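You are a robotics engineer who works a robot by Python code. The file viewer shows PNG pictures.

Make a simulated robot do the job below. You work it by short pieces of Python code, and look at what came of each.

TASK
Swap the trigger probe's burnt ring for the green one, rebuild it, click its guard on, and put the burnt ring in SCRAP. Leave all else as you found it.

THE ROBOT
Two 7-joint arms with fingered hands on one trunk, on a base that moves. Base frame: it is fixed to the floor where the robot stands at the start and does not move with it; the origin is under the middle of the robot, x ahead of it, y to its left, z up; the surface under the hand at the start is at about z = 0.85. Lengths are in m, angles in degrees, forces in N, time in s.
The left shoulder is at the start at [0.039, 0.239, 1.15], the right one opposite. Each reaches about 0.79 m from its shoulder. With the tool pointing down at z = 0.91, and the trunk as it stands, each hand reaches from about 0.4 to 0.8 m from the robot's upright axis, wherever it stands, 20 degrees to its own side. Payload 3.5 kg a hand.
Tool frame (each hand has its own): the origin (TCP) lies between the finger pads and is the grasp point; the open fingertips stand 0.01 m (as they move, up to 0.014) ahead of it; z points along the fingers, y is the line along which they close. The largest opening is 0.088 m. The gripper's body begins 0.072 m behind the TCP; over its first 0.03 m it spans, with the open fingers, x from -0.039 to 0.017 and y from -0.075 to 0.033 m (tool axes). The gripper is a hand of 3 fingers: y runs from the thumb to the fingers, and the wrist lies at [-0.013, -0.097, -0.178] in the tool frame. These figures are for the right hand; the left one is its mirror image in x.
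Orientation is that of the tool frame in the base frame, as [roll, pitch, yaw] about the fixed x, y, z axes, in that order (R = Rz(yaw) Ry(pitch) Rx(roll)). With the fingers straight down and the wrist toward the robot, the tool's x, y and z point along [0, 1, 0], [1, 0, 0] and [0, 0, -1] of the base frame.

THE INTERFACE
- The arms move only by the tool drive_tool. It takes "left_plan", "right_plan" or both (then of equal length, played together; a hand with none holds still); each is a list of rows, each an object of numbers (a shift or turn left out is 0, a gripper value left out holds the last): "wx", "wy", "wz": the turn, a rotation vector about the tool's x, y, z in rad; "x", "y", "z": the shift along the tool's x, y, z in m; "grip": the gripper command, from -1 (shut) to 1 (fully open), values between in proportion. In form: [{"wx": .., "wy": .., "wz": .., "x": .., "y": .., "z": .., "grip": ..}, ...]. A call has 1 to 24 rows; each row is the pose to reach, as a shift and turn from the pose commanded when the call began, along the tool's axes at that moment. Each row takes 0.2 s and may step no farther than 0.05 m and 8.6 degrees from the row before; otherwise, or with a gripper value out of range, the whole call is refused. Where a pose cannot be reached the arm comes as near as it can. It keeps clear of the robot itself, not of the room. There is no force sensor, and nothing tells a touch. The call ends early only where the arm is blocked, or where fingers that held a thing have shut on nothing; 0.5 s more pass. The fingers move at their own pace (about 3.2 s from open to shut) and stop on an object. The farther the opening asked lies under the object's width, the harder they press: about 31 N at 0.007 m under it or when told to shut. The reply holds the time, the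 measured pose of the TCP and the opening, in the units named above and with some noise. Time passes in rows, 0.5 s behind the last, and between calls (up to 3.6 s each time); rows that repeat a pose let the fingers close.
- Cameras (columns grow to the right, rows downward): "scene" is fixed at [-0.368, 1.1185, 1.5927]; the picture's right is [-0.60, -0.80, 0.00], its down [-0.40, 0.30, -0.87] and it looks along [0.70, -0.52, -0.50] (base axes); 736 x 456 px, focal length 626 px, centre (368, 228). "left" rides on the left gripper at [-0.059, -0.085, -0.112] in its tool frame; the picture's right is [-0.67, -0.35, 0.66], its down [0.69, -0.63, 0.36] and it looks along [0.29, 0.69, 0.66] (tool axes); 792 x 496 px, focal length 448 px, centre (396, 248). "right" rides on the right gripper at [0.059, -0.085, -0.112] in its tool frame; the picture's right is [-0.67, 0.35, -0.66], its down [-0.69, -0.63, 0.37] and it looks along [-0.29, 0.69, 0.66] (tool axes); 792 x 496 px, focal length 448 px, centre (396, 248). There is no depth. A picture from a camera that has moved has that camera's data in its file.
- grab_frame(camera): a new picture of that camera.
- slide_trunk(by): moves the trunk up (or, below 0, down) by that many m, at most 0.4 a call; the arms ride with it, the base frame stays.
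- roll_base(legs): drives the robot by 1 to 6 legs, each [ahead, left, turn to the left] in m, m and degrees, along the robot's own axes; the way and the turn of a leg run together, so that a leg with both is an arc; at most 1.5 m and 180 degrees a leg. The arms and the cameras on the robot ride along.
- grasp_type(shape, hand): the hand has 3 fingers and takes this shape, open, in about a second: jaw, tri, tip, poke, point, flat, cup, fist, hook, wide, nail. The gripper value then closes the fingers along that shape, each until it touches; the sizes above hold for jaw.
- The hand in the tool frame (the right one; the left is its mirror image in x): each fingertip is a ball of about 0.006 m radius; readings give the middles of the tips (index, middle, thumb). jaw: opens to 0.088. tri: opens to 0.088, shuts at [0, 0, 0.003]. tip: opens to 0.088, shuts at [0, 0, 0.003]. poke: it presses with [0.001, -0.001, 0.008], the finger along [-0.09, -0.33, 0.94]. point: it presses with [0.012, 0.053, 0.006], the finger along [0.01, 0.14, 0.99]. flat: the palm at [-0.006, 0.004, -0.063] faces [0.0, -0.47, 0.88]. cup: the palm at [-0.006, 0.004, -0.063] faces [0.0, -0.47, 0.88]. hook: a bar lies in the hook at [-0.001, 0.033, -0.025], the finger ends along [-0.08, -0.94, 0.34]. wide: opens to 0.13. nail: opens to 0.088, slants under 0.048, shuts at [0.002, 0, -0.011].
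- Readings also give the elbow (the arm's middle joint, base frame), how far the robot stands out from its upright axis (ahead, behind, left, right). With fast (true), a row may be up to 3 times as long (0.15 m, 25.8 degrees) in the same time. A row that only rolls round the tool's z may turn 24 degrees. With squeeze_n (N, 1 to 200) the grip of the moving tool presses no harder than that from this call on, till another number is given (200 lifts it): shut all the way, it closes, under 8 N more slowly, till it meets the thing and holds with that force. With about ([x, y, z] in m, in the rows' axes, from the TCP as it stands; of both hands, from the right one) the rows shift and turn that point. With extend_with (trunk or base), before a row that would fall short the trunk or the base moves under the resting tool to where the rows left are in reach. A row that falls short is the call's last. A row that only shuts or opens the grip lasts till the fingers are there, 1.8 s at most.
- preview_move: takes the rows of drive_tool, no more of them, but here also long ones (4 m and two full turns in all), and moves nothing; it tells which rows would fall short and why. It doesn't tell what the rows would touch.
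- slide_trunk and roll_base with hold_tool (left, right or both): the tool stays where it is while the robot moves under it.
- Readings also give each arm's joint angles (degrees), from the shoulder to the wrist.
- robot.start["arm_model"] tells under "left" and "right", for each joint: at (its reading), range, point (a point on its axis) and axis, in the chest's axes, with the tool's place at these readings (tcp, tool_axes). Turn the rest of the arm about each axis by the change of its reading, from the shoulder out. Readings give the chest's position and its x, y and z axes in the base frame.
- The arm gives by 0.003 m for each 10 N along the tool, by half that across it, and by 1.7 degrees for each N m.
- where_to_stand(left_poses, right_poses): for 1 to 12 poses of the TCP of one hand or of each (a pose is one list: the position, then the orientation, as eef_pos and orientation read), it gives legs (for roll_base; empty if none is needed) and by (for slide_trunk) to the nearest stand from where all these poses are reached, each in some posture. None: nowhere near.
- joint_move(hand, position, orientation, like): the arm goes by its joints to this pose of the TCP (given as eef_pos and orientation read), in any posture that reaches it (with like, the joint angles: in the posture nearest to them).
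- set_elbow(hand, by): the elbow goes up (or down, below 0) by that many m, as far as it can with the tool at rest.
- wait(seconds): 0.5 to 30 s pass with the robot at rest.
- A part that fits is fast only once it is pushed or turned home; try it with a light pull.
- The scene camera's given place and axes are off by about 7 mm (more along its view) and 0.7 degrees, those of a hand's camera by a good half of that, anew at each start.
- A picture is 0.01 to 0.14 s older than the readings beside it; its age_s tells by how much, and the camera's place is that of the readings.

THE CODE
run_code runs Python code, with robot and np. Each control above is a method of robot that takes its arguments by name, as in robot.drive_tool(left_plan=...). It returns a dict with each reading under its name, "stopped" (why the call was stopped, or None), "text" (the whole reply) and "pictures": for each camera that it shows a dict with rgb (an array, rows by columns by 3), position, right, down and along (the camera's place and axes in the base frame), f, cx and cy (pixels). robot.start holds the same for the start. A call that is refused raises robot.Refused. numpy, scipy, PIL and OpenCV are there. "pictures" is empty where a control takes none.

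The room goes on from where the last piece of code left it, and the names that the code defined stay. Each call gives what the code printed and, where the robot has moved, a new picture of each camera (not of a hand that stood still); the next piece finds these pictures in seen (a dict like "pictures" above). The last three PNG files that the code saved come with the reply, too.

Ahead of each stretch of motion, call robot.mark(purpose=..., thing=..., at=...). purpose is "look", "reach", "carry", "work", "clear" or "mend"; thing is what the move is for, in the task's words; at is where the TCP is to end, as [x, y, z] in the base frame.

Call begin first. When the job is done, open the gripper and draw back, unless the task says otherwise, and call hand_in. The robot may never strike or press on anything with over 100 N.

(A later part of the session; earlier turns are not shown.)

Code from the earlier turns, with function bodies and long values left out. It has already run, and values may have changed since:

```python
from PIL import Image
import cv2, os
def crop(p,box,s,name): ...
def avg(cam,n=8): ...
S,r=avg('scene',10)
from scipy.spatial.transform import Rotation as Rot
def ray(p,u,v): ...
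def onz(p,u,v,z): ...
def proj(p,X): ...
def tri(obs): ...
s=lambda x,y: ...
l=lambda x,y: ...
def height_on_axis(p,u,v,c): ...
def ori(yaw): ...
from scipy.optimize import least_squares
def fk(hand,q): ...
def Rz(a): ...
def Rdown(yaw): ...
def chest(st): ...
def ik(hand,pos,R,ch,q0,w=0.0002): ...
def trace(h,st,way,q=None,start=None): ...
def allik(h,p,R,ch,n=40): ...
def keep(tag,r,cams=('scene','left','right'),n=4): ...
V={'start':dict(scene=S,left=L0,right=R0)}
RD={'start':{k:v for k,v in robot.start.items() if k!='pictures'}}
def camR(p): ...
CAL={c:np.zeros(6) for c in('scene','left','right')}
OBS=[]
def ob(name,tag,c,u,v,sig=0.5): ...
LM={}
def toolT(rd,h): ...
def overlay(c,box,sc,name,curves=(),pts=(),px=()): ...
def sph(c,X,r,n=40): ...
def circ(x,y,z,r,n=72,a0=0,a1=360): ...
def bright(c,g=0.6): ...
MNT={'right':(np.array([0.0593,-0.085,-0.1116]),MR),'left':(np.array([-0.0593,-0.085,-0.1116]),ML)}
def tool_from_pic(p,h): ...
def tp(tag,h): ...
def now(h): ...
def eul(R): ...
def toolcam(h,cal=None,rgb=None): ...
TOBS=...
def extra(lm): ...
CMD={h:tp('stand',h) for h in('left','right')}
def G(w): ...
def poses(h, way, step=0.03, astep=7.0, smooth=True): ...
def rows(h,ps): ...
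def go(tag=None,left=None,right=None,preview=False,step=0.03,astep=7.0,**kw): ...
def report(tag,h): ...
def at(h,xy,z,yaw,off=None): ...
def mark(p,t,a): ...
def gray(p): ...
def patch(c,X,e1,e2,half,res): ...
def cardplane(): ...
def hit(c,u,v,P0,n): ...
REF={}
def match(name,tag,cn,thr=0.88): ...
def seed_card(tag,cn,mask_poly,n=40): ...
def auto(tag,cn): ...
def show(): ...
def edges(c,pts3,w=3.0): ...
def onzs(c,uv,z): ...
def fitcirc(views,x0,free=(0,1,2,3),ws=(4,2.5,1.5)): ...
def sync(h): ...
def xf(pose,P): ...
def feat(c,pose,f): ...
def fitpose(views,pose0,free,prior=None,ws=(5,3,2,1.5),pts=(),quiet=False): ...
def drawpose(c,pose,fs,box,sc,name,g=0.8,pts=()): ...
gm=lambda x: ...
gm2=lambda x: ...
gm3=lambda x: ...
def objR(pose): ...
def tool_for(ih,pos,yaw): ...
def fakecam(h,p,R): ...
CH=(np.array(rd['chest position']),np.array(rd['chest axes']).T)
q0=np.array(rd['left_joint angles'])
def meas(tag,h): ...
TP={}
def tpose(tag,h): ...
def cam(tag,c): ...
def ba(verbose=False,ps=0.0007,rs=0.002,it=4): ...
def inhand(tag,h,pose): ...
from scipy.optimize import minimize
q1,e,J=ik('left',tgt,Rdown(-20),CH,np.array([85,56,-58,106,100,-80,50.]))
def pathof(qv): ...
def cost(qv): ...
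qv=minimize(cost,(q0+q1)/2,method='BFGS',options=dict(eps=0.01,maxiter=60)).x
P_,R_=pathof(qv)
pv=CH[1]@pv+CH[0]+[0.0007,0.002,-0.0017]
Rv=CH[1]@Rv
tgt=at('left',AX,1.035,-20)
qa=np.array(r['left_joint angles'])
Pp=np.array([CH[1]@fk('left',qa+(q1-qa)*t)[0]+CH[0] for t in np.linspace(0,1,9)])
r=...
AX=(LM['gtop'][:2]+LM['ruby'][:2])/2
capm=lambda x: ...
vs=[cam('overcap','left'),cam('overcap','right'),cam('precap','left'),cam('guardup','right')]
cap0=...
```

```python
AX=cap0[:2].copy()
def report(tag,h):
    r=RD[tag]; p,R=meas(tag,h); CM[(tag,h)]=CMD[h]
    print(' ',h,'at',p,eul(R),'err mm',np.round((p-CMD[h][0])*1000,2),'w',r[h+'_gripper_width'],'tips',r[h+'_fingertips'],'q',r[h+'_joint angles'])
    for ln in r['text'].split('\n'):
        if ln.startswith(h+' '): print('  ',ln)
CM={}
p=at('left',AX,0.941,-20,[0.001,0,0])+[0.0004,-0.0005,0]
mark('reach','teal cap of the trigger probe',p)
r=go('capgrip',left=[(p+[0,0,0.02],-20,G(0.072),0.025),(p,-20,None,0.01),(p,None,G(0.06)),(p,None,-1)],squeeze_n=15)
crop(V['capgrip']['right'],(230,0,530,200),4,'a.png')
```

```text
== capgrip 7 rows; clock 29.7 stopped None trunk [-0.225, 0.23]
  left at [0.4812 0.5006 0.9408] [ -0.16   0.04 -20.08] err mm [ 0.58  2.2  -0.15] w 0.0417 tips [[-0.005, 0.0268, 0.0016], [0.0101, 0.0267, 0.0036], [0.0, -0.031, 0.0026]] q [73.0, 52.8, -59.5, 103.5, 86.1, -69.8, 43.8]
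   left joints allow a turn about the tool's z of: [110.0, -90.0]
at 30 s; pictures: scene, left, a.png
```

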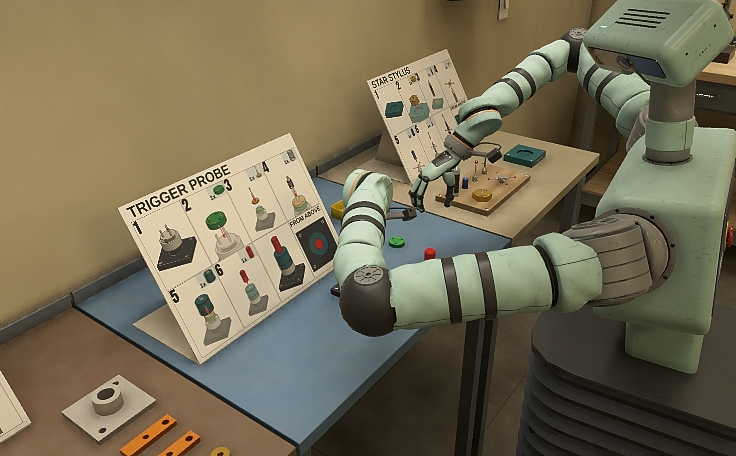

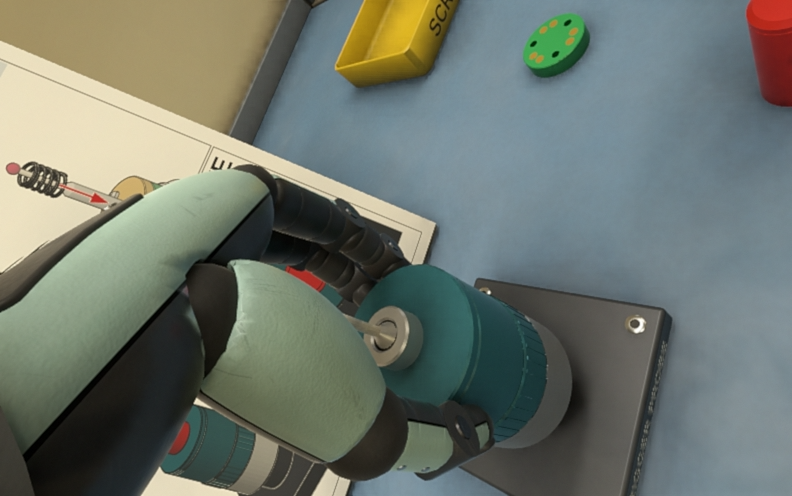

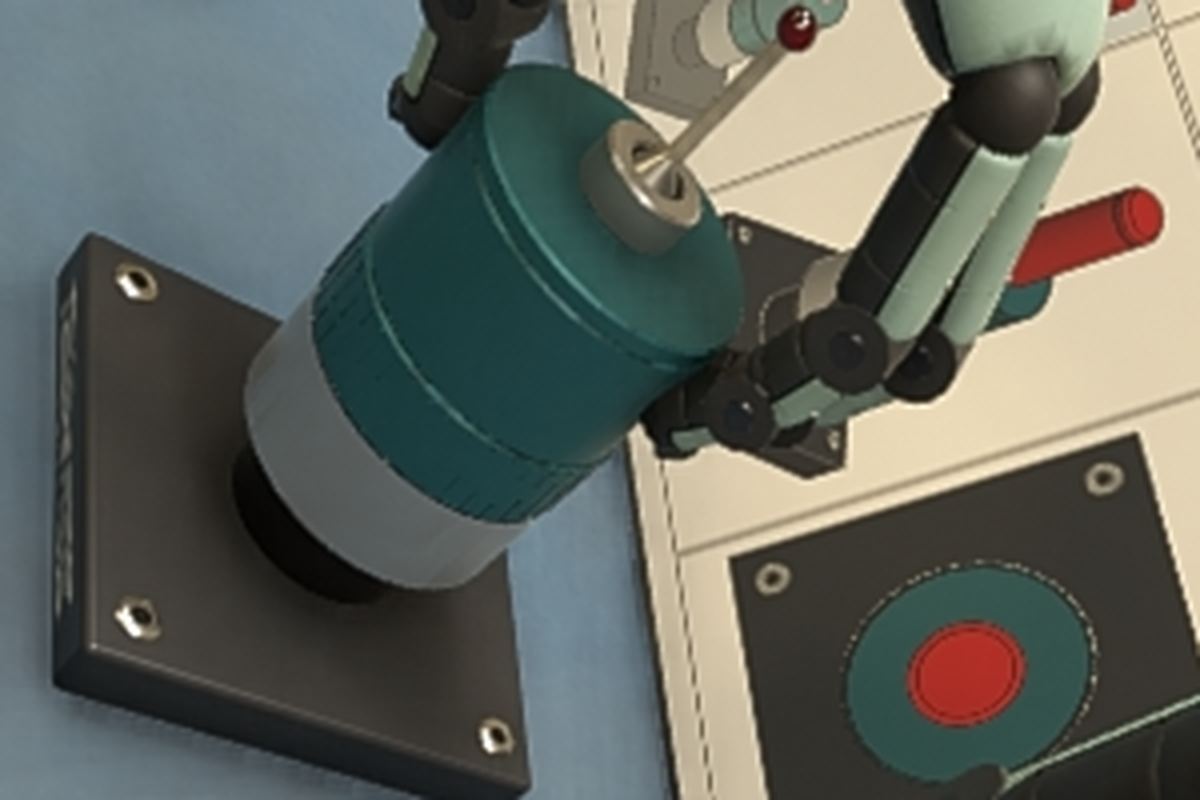

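```python
PCAP=CMD['left'][0].copy()
mark('work','teal cap of the trigger probe',PCAP+[0,0,0.1])
r=go('cappull',left=[(PCAP+[0,0,0.006],None,None,0.002)])
crop(V['cappull']['right'],(230,0,530,200),4,'a.png')
```

```text
== cappull 3 rows; clock 30.6 stopped None trunk [-0.225, 0.23]
  left at [0.4812 0.5004 0.943 ] [ -0.3    0.3  -20.17] err mm [ 0.6   1.99 -4.  ] w 0.0414 tips [[-0.0049, 0.0274, 0.0045], [0.0098, 0.027, 0.0035], [0.0, -0.031, 0.0026]] q [73.3, 53.0, -59.4, 103.8, 86.6, -70.2, 44.0]
   left joints allow a turn about the tool's z of: [110.0, -130.0]
at 31 s; pictures: scene, a.png
```

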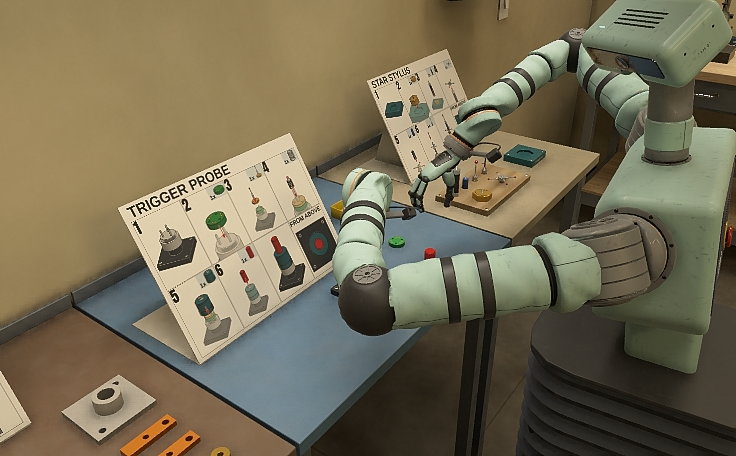

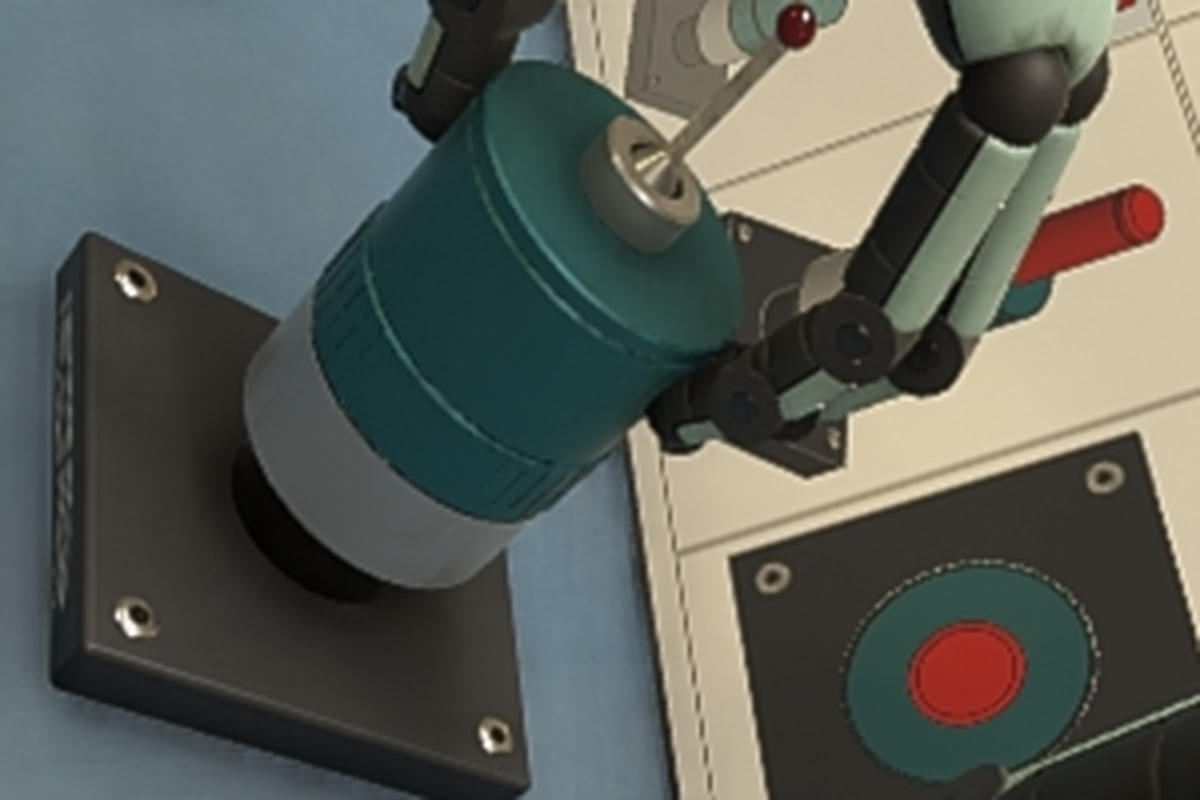

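```python
OFFC=[0.002,-0.001,0]; DL=np.array([0.0004,-0.0005,0])
def capw(yaw,z): return (at('left',AX,z,yaw,OFFC)+DL,yaw,None)
mark('work','teal cap of the trigger probe',capw(10,0.944)[0])
r=go('capturn1',left=[capw(y,0.9445) for y in(-16,-10,-3,4,10)],squeeze_n=20)
crop(V['capturn1']['right'],(230,0,530,200),4,'a.png')
```

```text
== capturn1 5 rows; clock 32.0 stopped None trunk [-0.225, 0.23]
  left at [0.4825 0.5012 0.9426] [-0.02 -0.19 10.03] err mm [ 0.25  3.66 -1.88] w 0.0388 tips [[-0.0055, 0.0257, 0.0022], [0.0102, 0.0254, 0.0026], [-0.0008, -0.0304, 0.0034]] q [77.5, 49.6, -64.8, 108.5, 75.5, -88.8, 91.1]
   left joints allow a turn about the tool's z of: [140.0, -60.0]
at 32 s; pictures: scene, left, a.png
```

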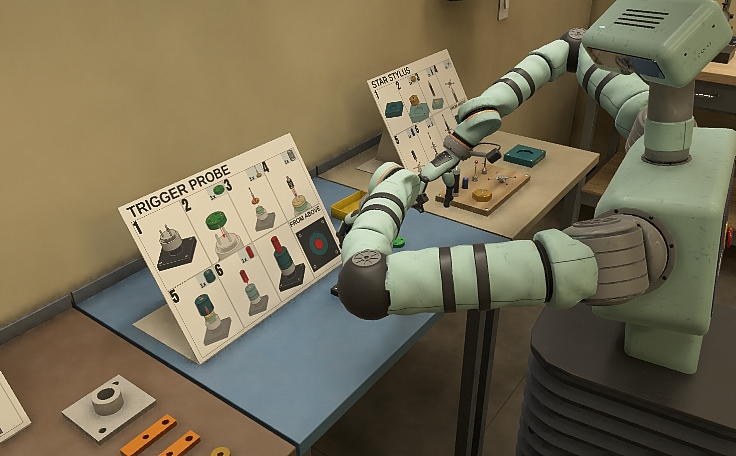

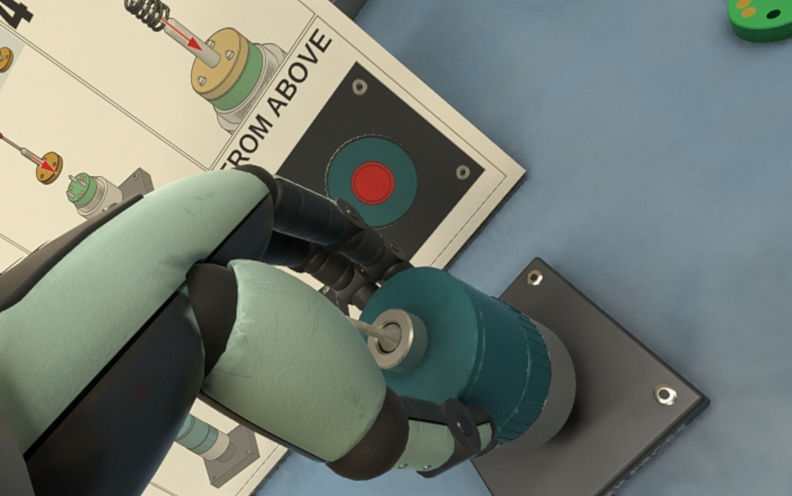

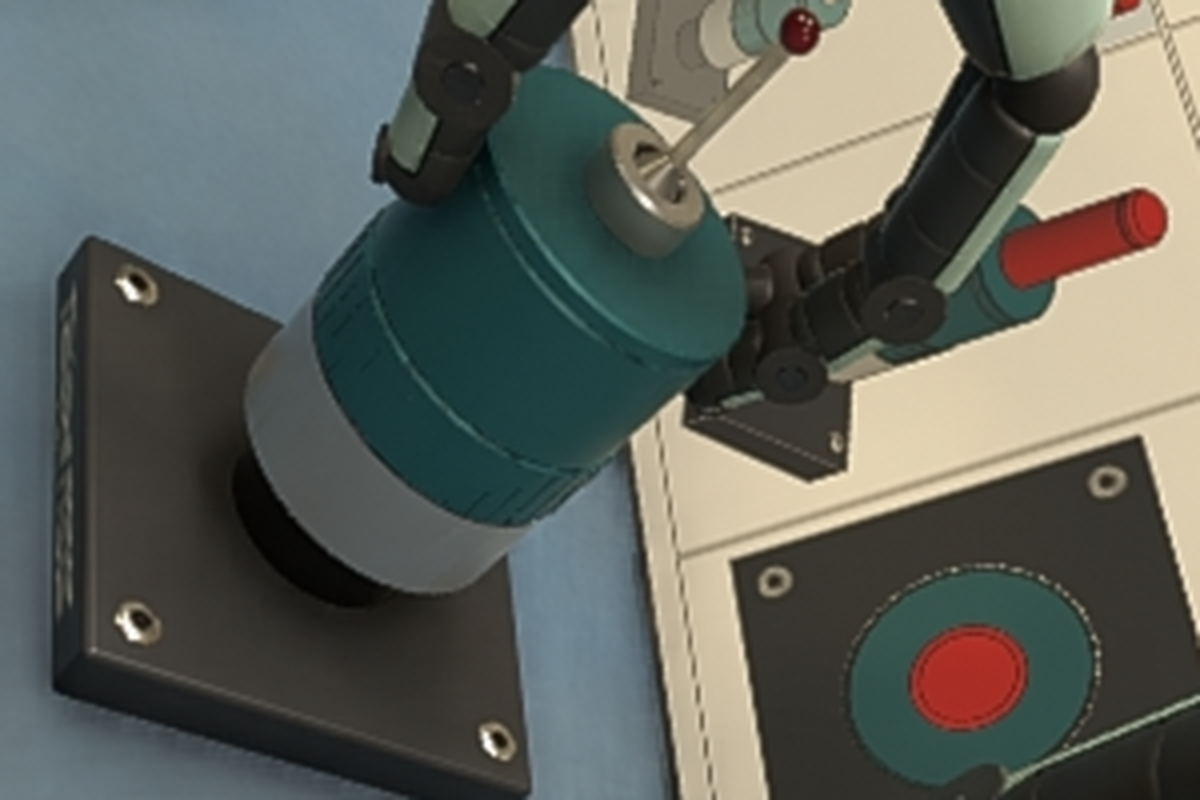

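```python
def pnp(tag,h,quiet=False):
    p0,R0=meas(tag,h)
    for rep in range(2):
        ob_=[(LM[n],m[0]) for n in REF if n in LM for m in [match(n,tag,h)] if m]
        if not ob_: print('no marks'); return
        X=np.array([o[0] for o in ob_]); U=np.array([o[1] for o in ob_])
        def f(d):
            e=((proj(fakecam(h,p0+d[:3],Rot.from_rotvec(d[3:]).as_matrix()@R0),X)-U)/0.3).ravel()
            return np.r_[np.sign(e)*2*np.sqrt(np.log1p((e/2)**2)),d[:3]/0.0008,d[3:]/0.002]
        r=least_squares(f,np.zeros(6),x_scale=0.001); d=r.x; TP[(tag,h)]=(p0+d[:3],Rot.from_rotvec(d[3:]).as_matrix()@R0)
    c_=CM.get((tag,h))
    if not quiet: print(tag,h,'true',TP[(tag,h)][0],eul(TP[(tag,h)][1]),'marks',len(X),'med',np.median(np.abs(r.fun[:-6])).round(2),'true-cmd',None if c_ is None else np.round((TP[(tag,h)][0]-c_[0])*1000,2))
capr=lambda x:[('c',0,x[6],-50,170),('c',x[7],x[8],-180,180),('c',x[9],x[10],-80,80),('s',-0.028,-0.015,x[11],1),('s',-0.028,-0.02,x[11],-1),('c',x[7],x[14],-150,150)]
for t in('overcap','capgrip','cappull','capturn1'):
    pnp(t,'right',True); pnp(t,'left')
    fitpose([(cam(t,'right'),capr)],cap0,(2,),ws=(2,1.5))
ims=[np.array(overlay(bright(cam(t,'left'),0.6),(470,290,590,450),5,None)) for t in('capgrip','cappull','capturn1')]
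Image.fromarray(np.hstack(ims)).save('a.png')
crop(V['capturn1']['left'],(170,10,300,150),10,'b.png')
crop(V['guardup']['right'],(320,0,420,70),12,'c.png')
```

```text
overcap left true [0.4787 0.4981 1.0351] [ -0.19   0.06 -20.13] marks 7 med 0.24 true-cmd None
pose [0.48053, 0.49985, 0.95128] tilt [0. 0.] yaw 0.0 [0.02547, 0.00794, 0.00902, -0.04663, 0.02568, 0.02546, -0.06781, 0.02589, 0.00496] med 0.19 n 223 sd [0.0001]
capgrip left true [0.4817 0.4997 0.9413] [ -0.16   0.04 -20.09] marks 5 med 0.27 true-cmd [1.12 1.3  0.32]
pose [0.48053, 0.49985, 0.95127] tilt [0. 0.] yaw 0.0 [0.02547, 0.00794, 0.00902, -0.04663, 0.02568, 0.02546, -0.06781, 0.02589, 0.00496] med 0.28 n 217 sd [0.0001]
cappull left true [0.4818 0.5001 0.943 ] [ -0.26   0.3  -20.13] marks 5 med 0.1 true-cmd [ 1.2   1.69 -3.98]
pose [0.48053, 0.49985, 0.95122] tilt [0. 0.] yaw 0.0 [0.02547, 0.00794, 0.00902, -0.04663, 0.02568, 0.02546, -0.06781, 0.02589, 0.00496] med 0.32 n 219 sd [0.0001]
capturn1 left true [0.4828 0.5008 0.9423] [-0.03 -0.16  9.99] marks 5 med 0.11 true-cmd [ 0.58  3.25 -2.2 ]
pose [0.48053, 0.49985, 0.95139] tilt [0. 0.] yaw 0.0 [0.02547, 0.00794, 0.00902, -0.04663, 0.02568, 0.02546, -0.06781, 0.02589, 0.00496] med 0.27 n 217 sd [0.0001]
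at 32 s; pictures: a.png, b.png, c.png
```

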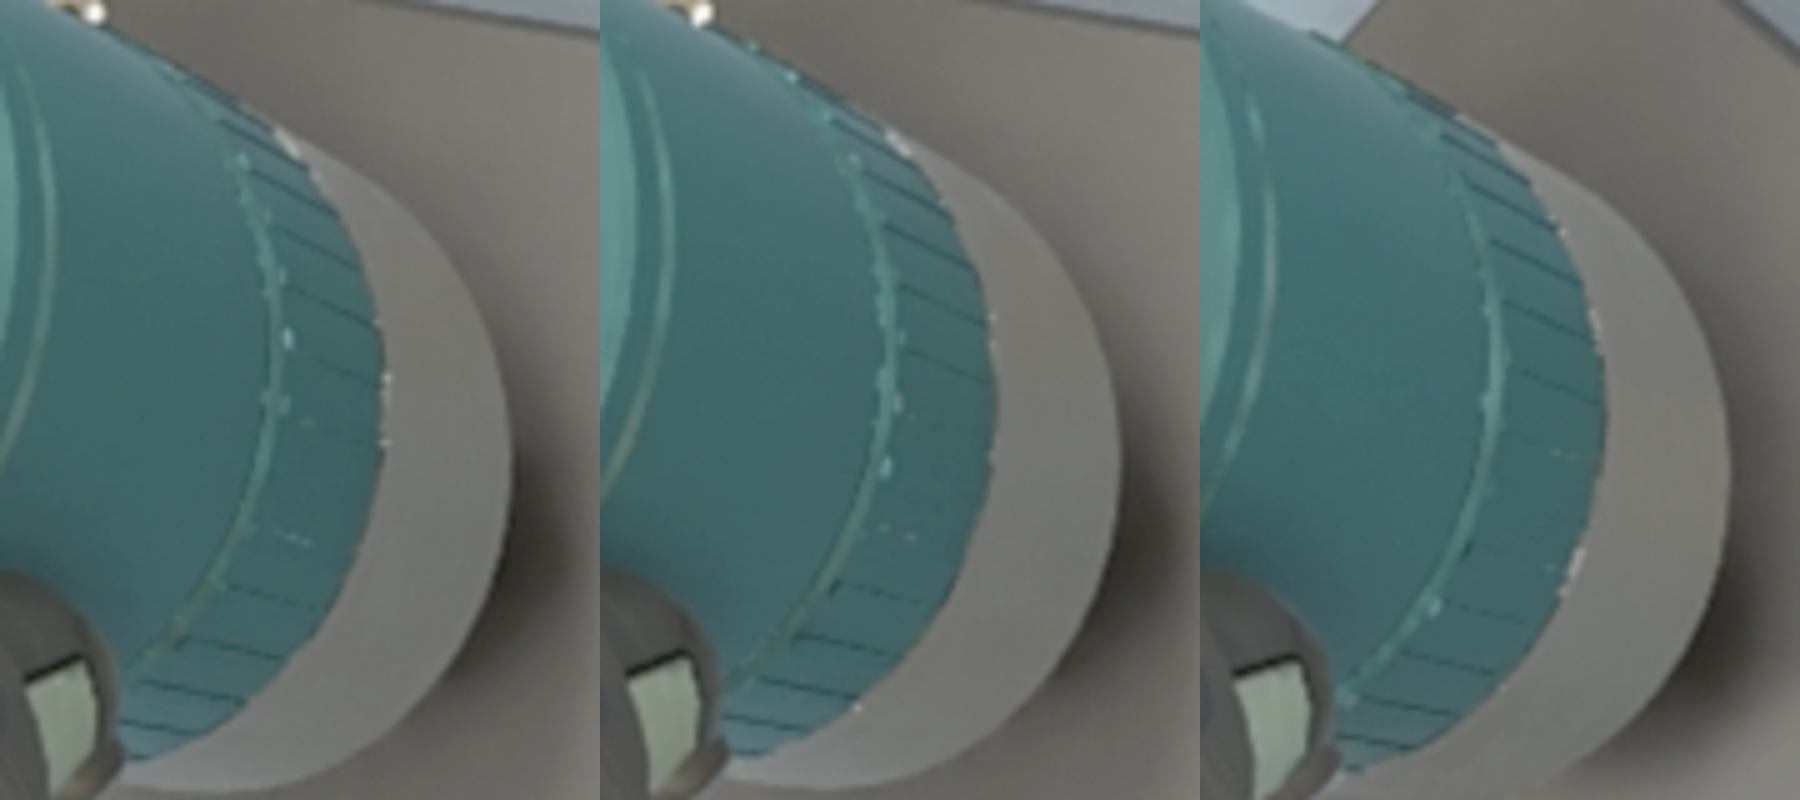

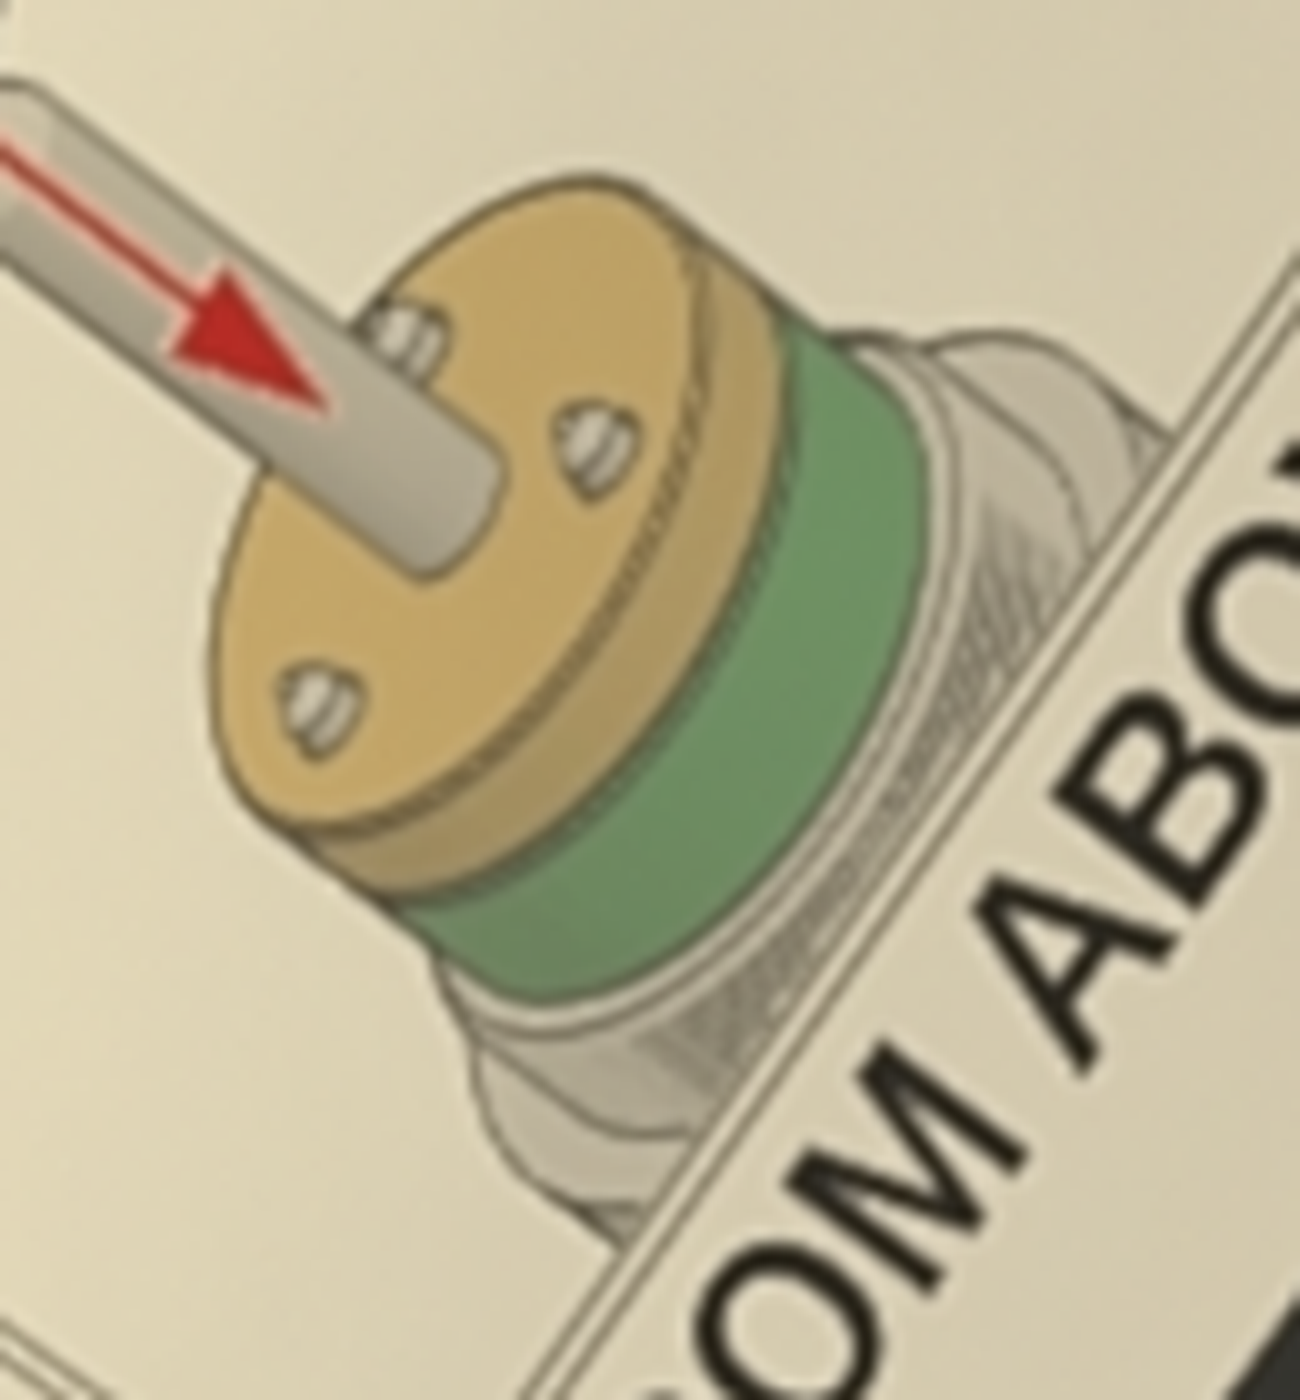

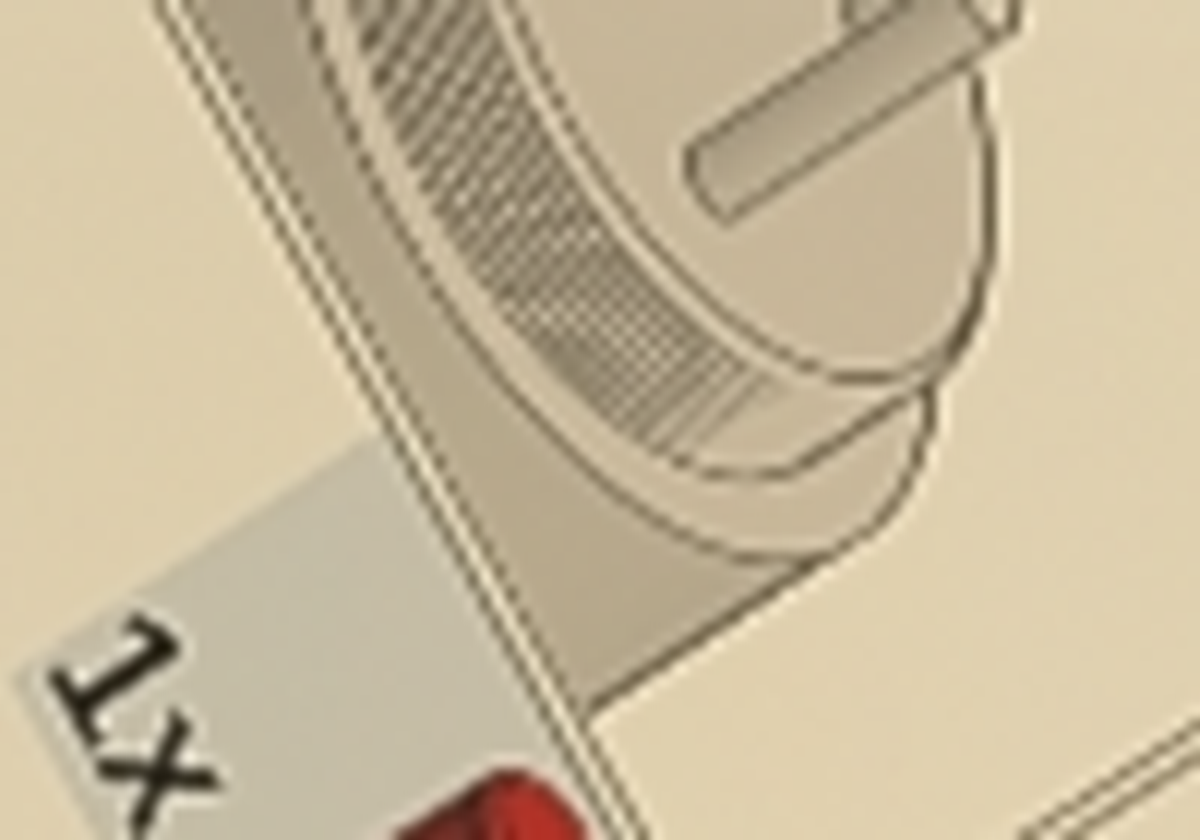

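```python
OFFC=[0.0,-0.002,0]; DL=np.array([0.0004,0,0])
mark('work','teal cap of the trigger probe',capw(55,0.945)[0])
WP2=np.array([0.485,0.275,0.992])
r=go('capturn2',left=[capw(y,0.945) for y in(17,25,33,41,49,55)],right=[(WP2,68,None,0.011)],astep=8.1)
def capcheck(t):
    pnp(t,'right',True); pnp(t,'left')
    x=fitpose([(cam(t,'right'),capr)],cap0,(2,),ws=(4,2,1.5),quiet=True); print('cap rise mm',round((x[2]-cap0[2])*1000,2))
    u,v=proj(cam(t,'right'),x[:3]-[0,0,0.02]); box=(int(u)-100,max(0,int(v)-90),int(u)+110,int(v)+90)
    drawpose(cam(t,'right'),x,capr,box,5,'a.png'); return x
capcheck('capturn2')
```

```text
== capturn2 6 rows; clock 33.6 stopped None trunk [-0.225, 0.23]
  left at [0.4815 0.502  0.9432] [-0.2  -0.02 55.18] err mm [-0.54  0.53 -1.75] w 0.0385 tips [[-0.0055, 0.0257, 0.0022], [0.0099, 0.0254, 0.0029], [0.0003, -0.0295, 0.0029]] q [89.4, 39.6, -76.4, 100.6, 94.9, -122.1, 152.8]
   left joints allow a turn about the tool's z of: [190.0, -60.0]
  right at [0.484  0.2767 0.9911] [ 0.17  0.12 68.29] err mm [-0.99  1.68 -0.92] w 0.0453 tips [[0.0046, 0.0279, 0.0043], [-0.009, 0.0284, 0.003], [-0.0012, -0.0298, 0.0034]] q [108.6, 74.5, -99.6, 125.8, -113.6, 43.8, -154.0]
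   right joints allow a turn about the tool's z of: [90.0, -10.0]
capturn2 left true [0.4813 0.5017 0.9429] [-0.25 -0.05 55.17] marks 14 med 0.2 true-cmd [-0.74  0.23 -2.13]
cap rise mm 0.08
at 34 s; pictures: scene, right, left, a.png
```

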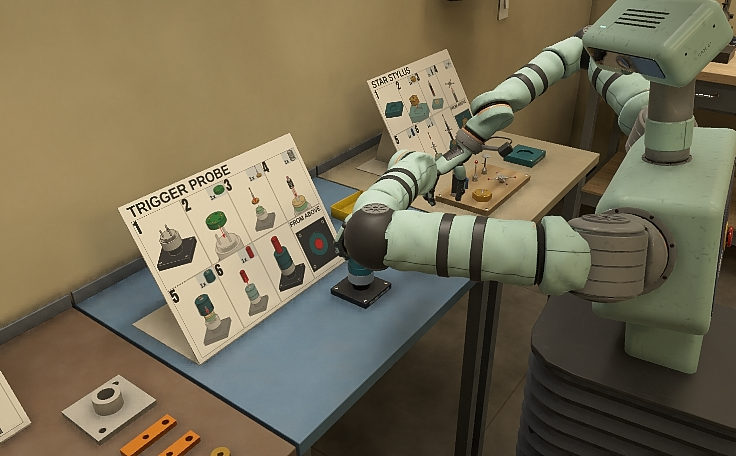

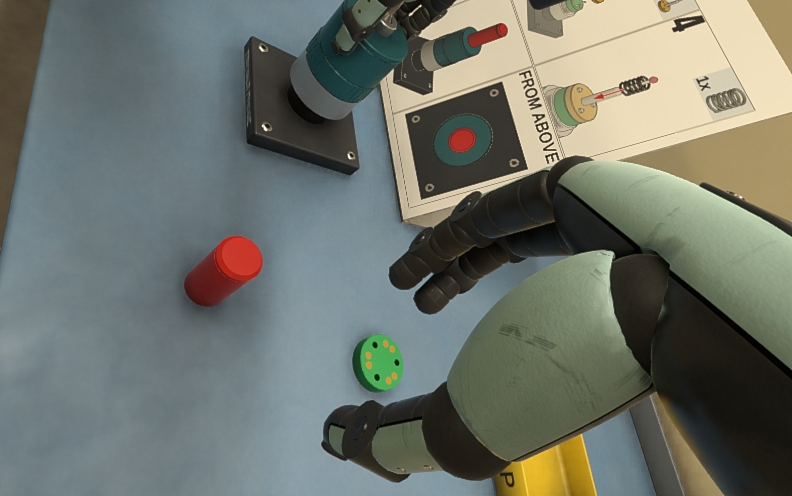

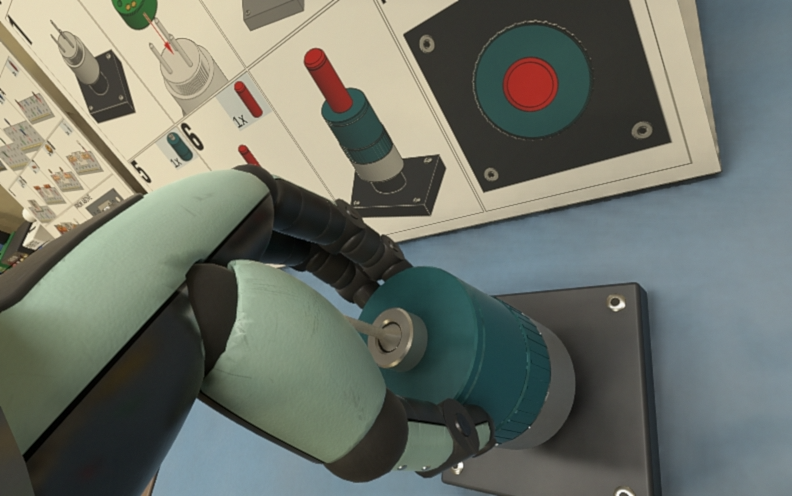

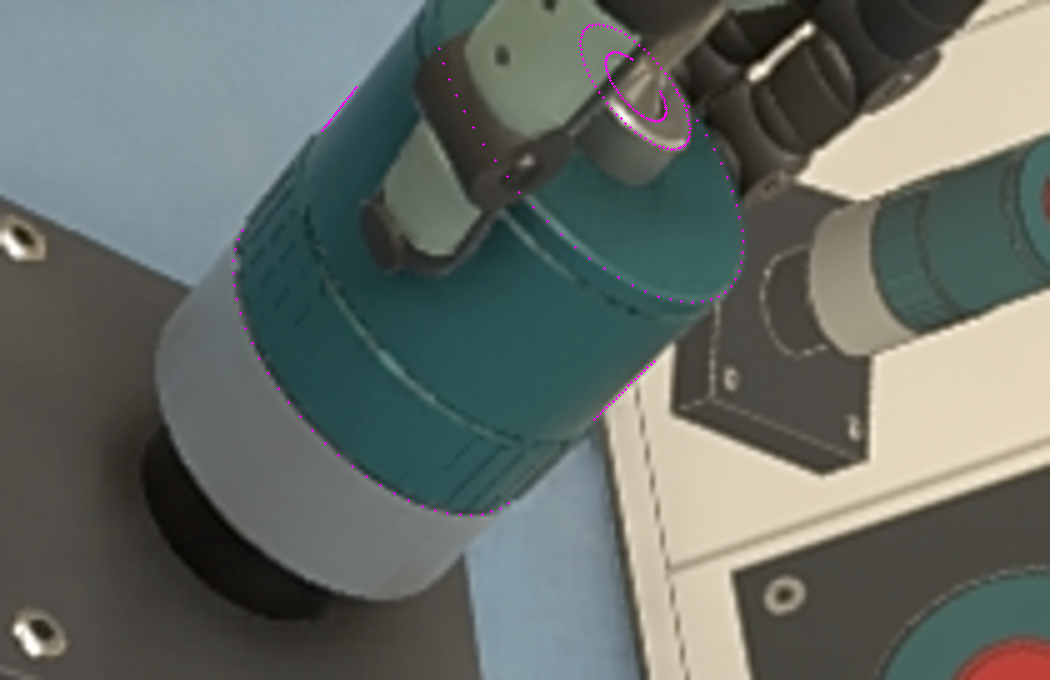

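```python
P0,e1,e2=cardplane()
def cardview(tag,h,uc,vc,half,res,name):
    c=cam(tag,h); X=hit(c,uc,vc,P0,np.cross(e1,e2))
    g=np.arange(-half,half+1)*res; A,B=np.meshgrid(g,g); uv=proj(c,X+A[...,None]*e1-B[...,None]*e2)-.5
    Image.fromarray(cv2.remap(c['rgb'],uv[...,0].astype(np.float32),uv[...,1].astype(np.float32),cv2.INTER_CUBIC)).save(name)
cardview('capturn2','left',145,68,700,0.00015,'a.png')
cardview('stand','left',395,35,450,0.00013,'b.png')
capl=lambda x:[('c',0,x[6],20,190),('c',x[7],x[8],-100,150),('c',x[9],x[10],10,80),('s',-0.028,-0.005,x[11],1)]
basel=lambda x:[('c',x[12],x[13],-10,75)]
for t in('capgrip','cappull','capturn1','capturn2'):
    c=cam(t,'left'); a=fitpose([(c,capl)],cap0,(2,),ws=(3,2,1.5),quiet=True); b=fitpose([(c,basel)],cap0,(2,),ws=(3,2,1.5),quiet=True); d=fitpose([(c,lambda x:[('c',x[9],x[10],10,80)])],cap0,(2,),ws=(3,2,1.5),quiet=True)
    print(t,(a[2]-b[2])*1000,(d[2]-b[2])*1000)
ims=[np.array(overlay(bright(cam(t,'left'),0.6),(340,290,590,450),6,None)) for t in('capturn1','capturn2')]
Image.fromarray(np.vstack(ims)).save('c.png')
```

```text
capgrip -0.18347444250921274 -0.04807826133990112
cappull 0.005914430032505358 0.15134051313103747
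capturn1 -0.3276703306496209 -0.16543628343634875
capturn2 0.34664641063675283 -0.29760543336221357
at 34 s; pictures: a.png, b.png, c.png
```

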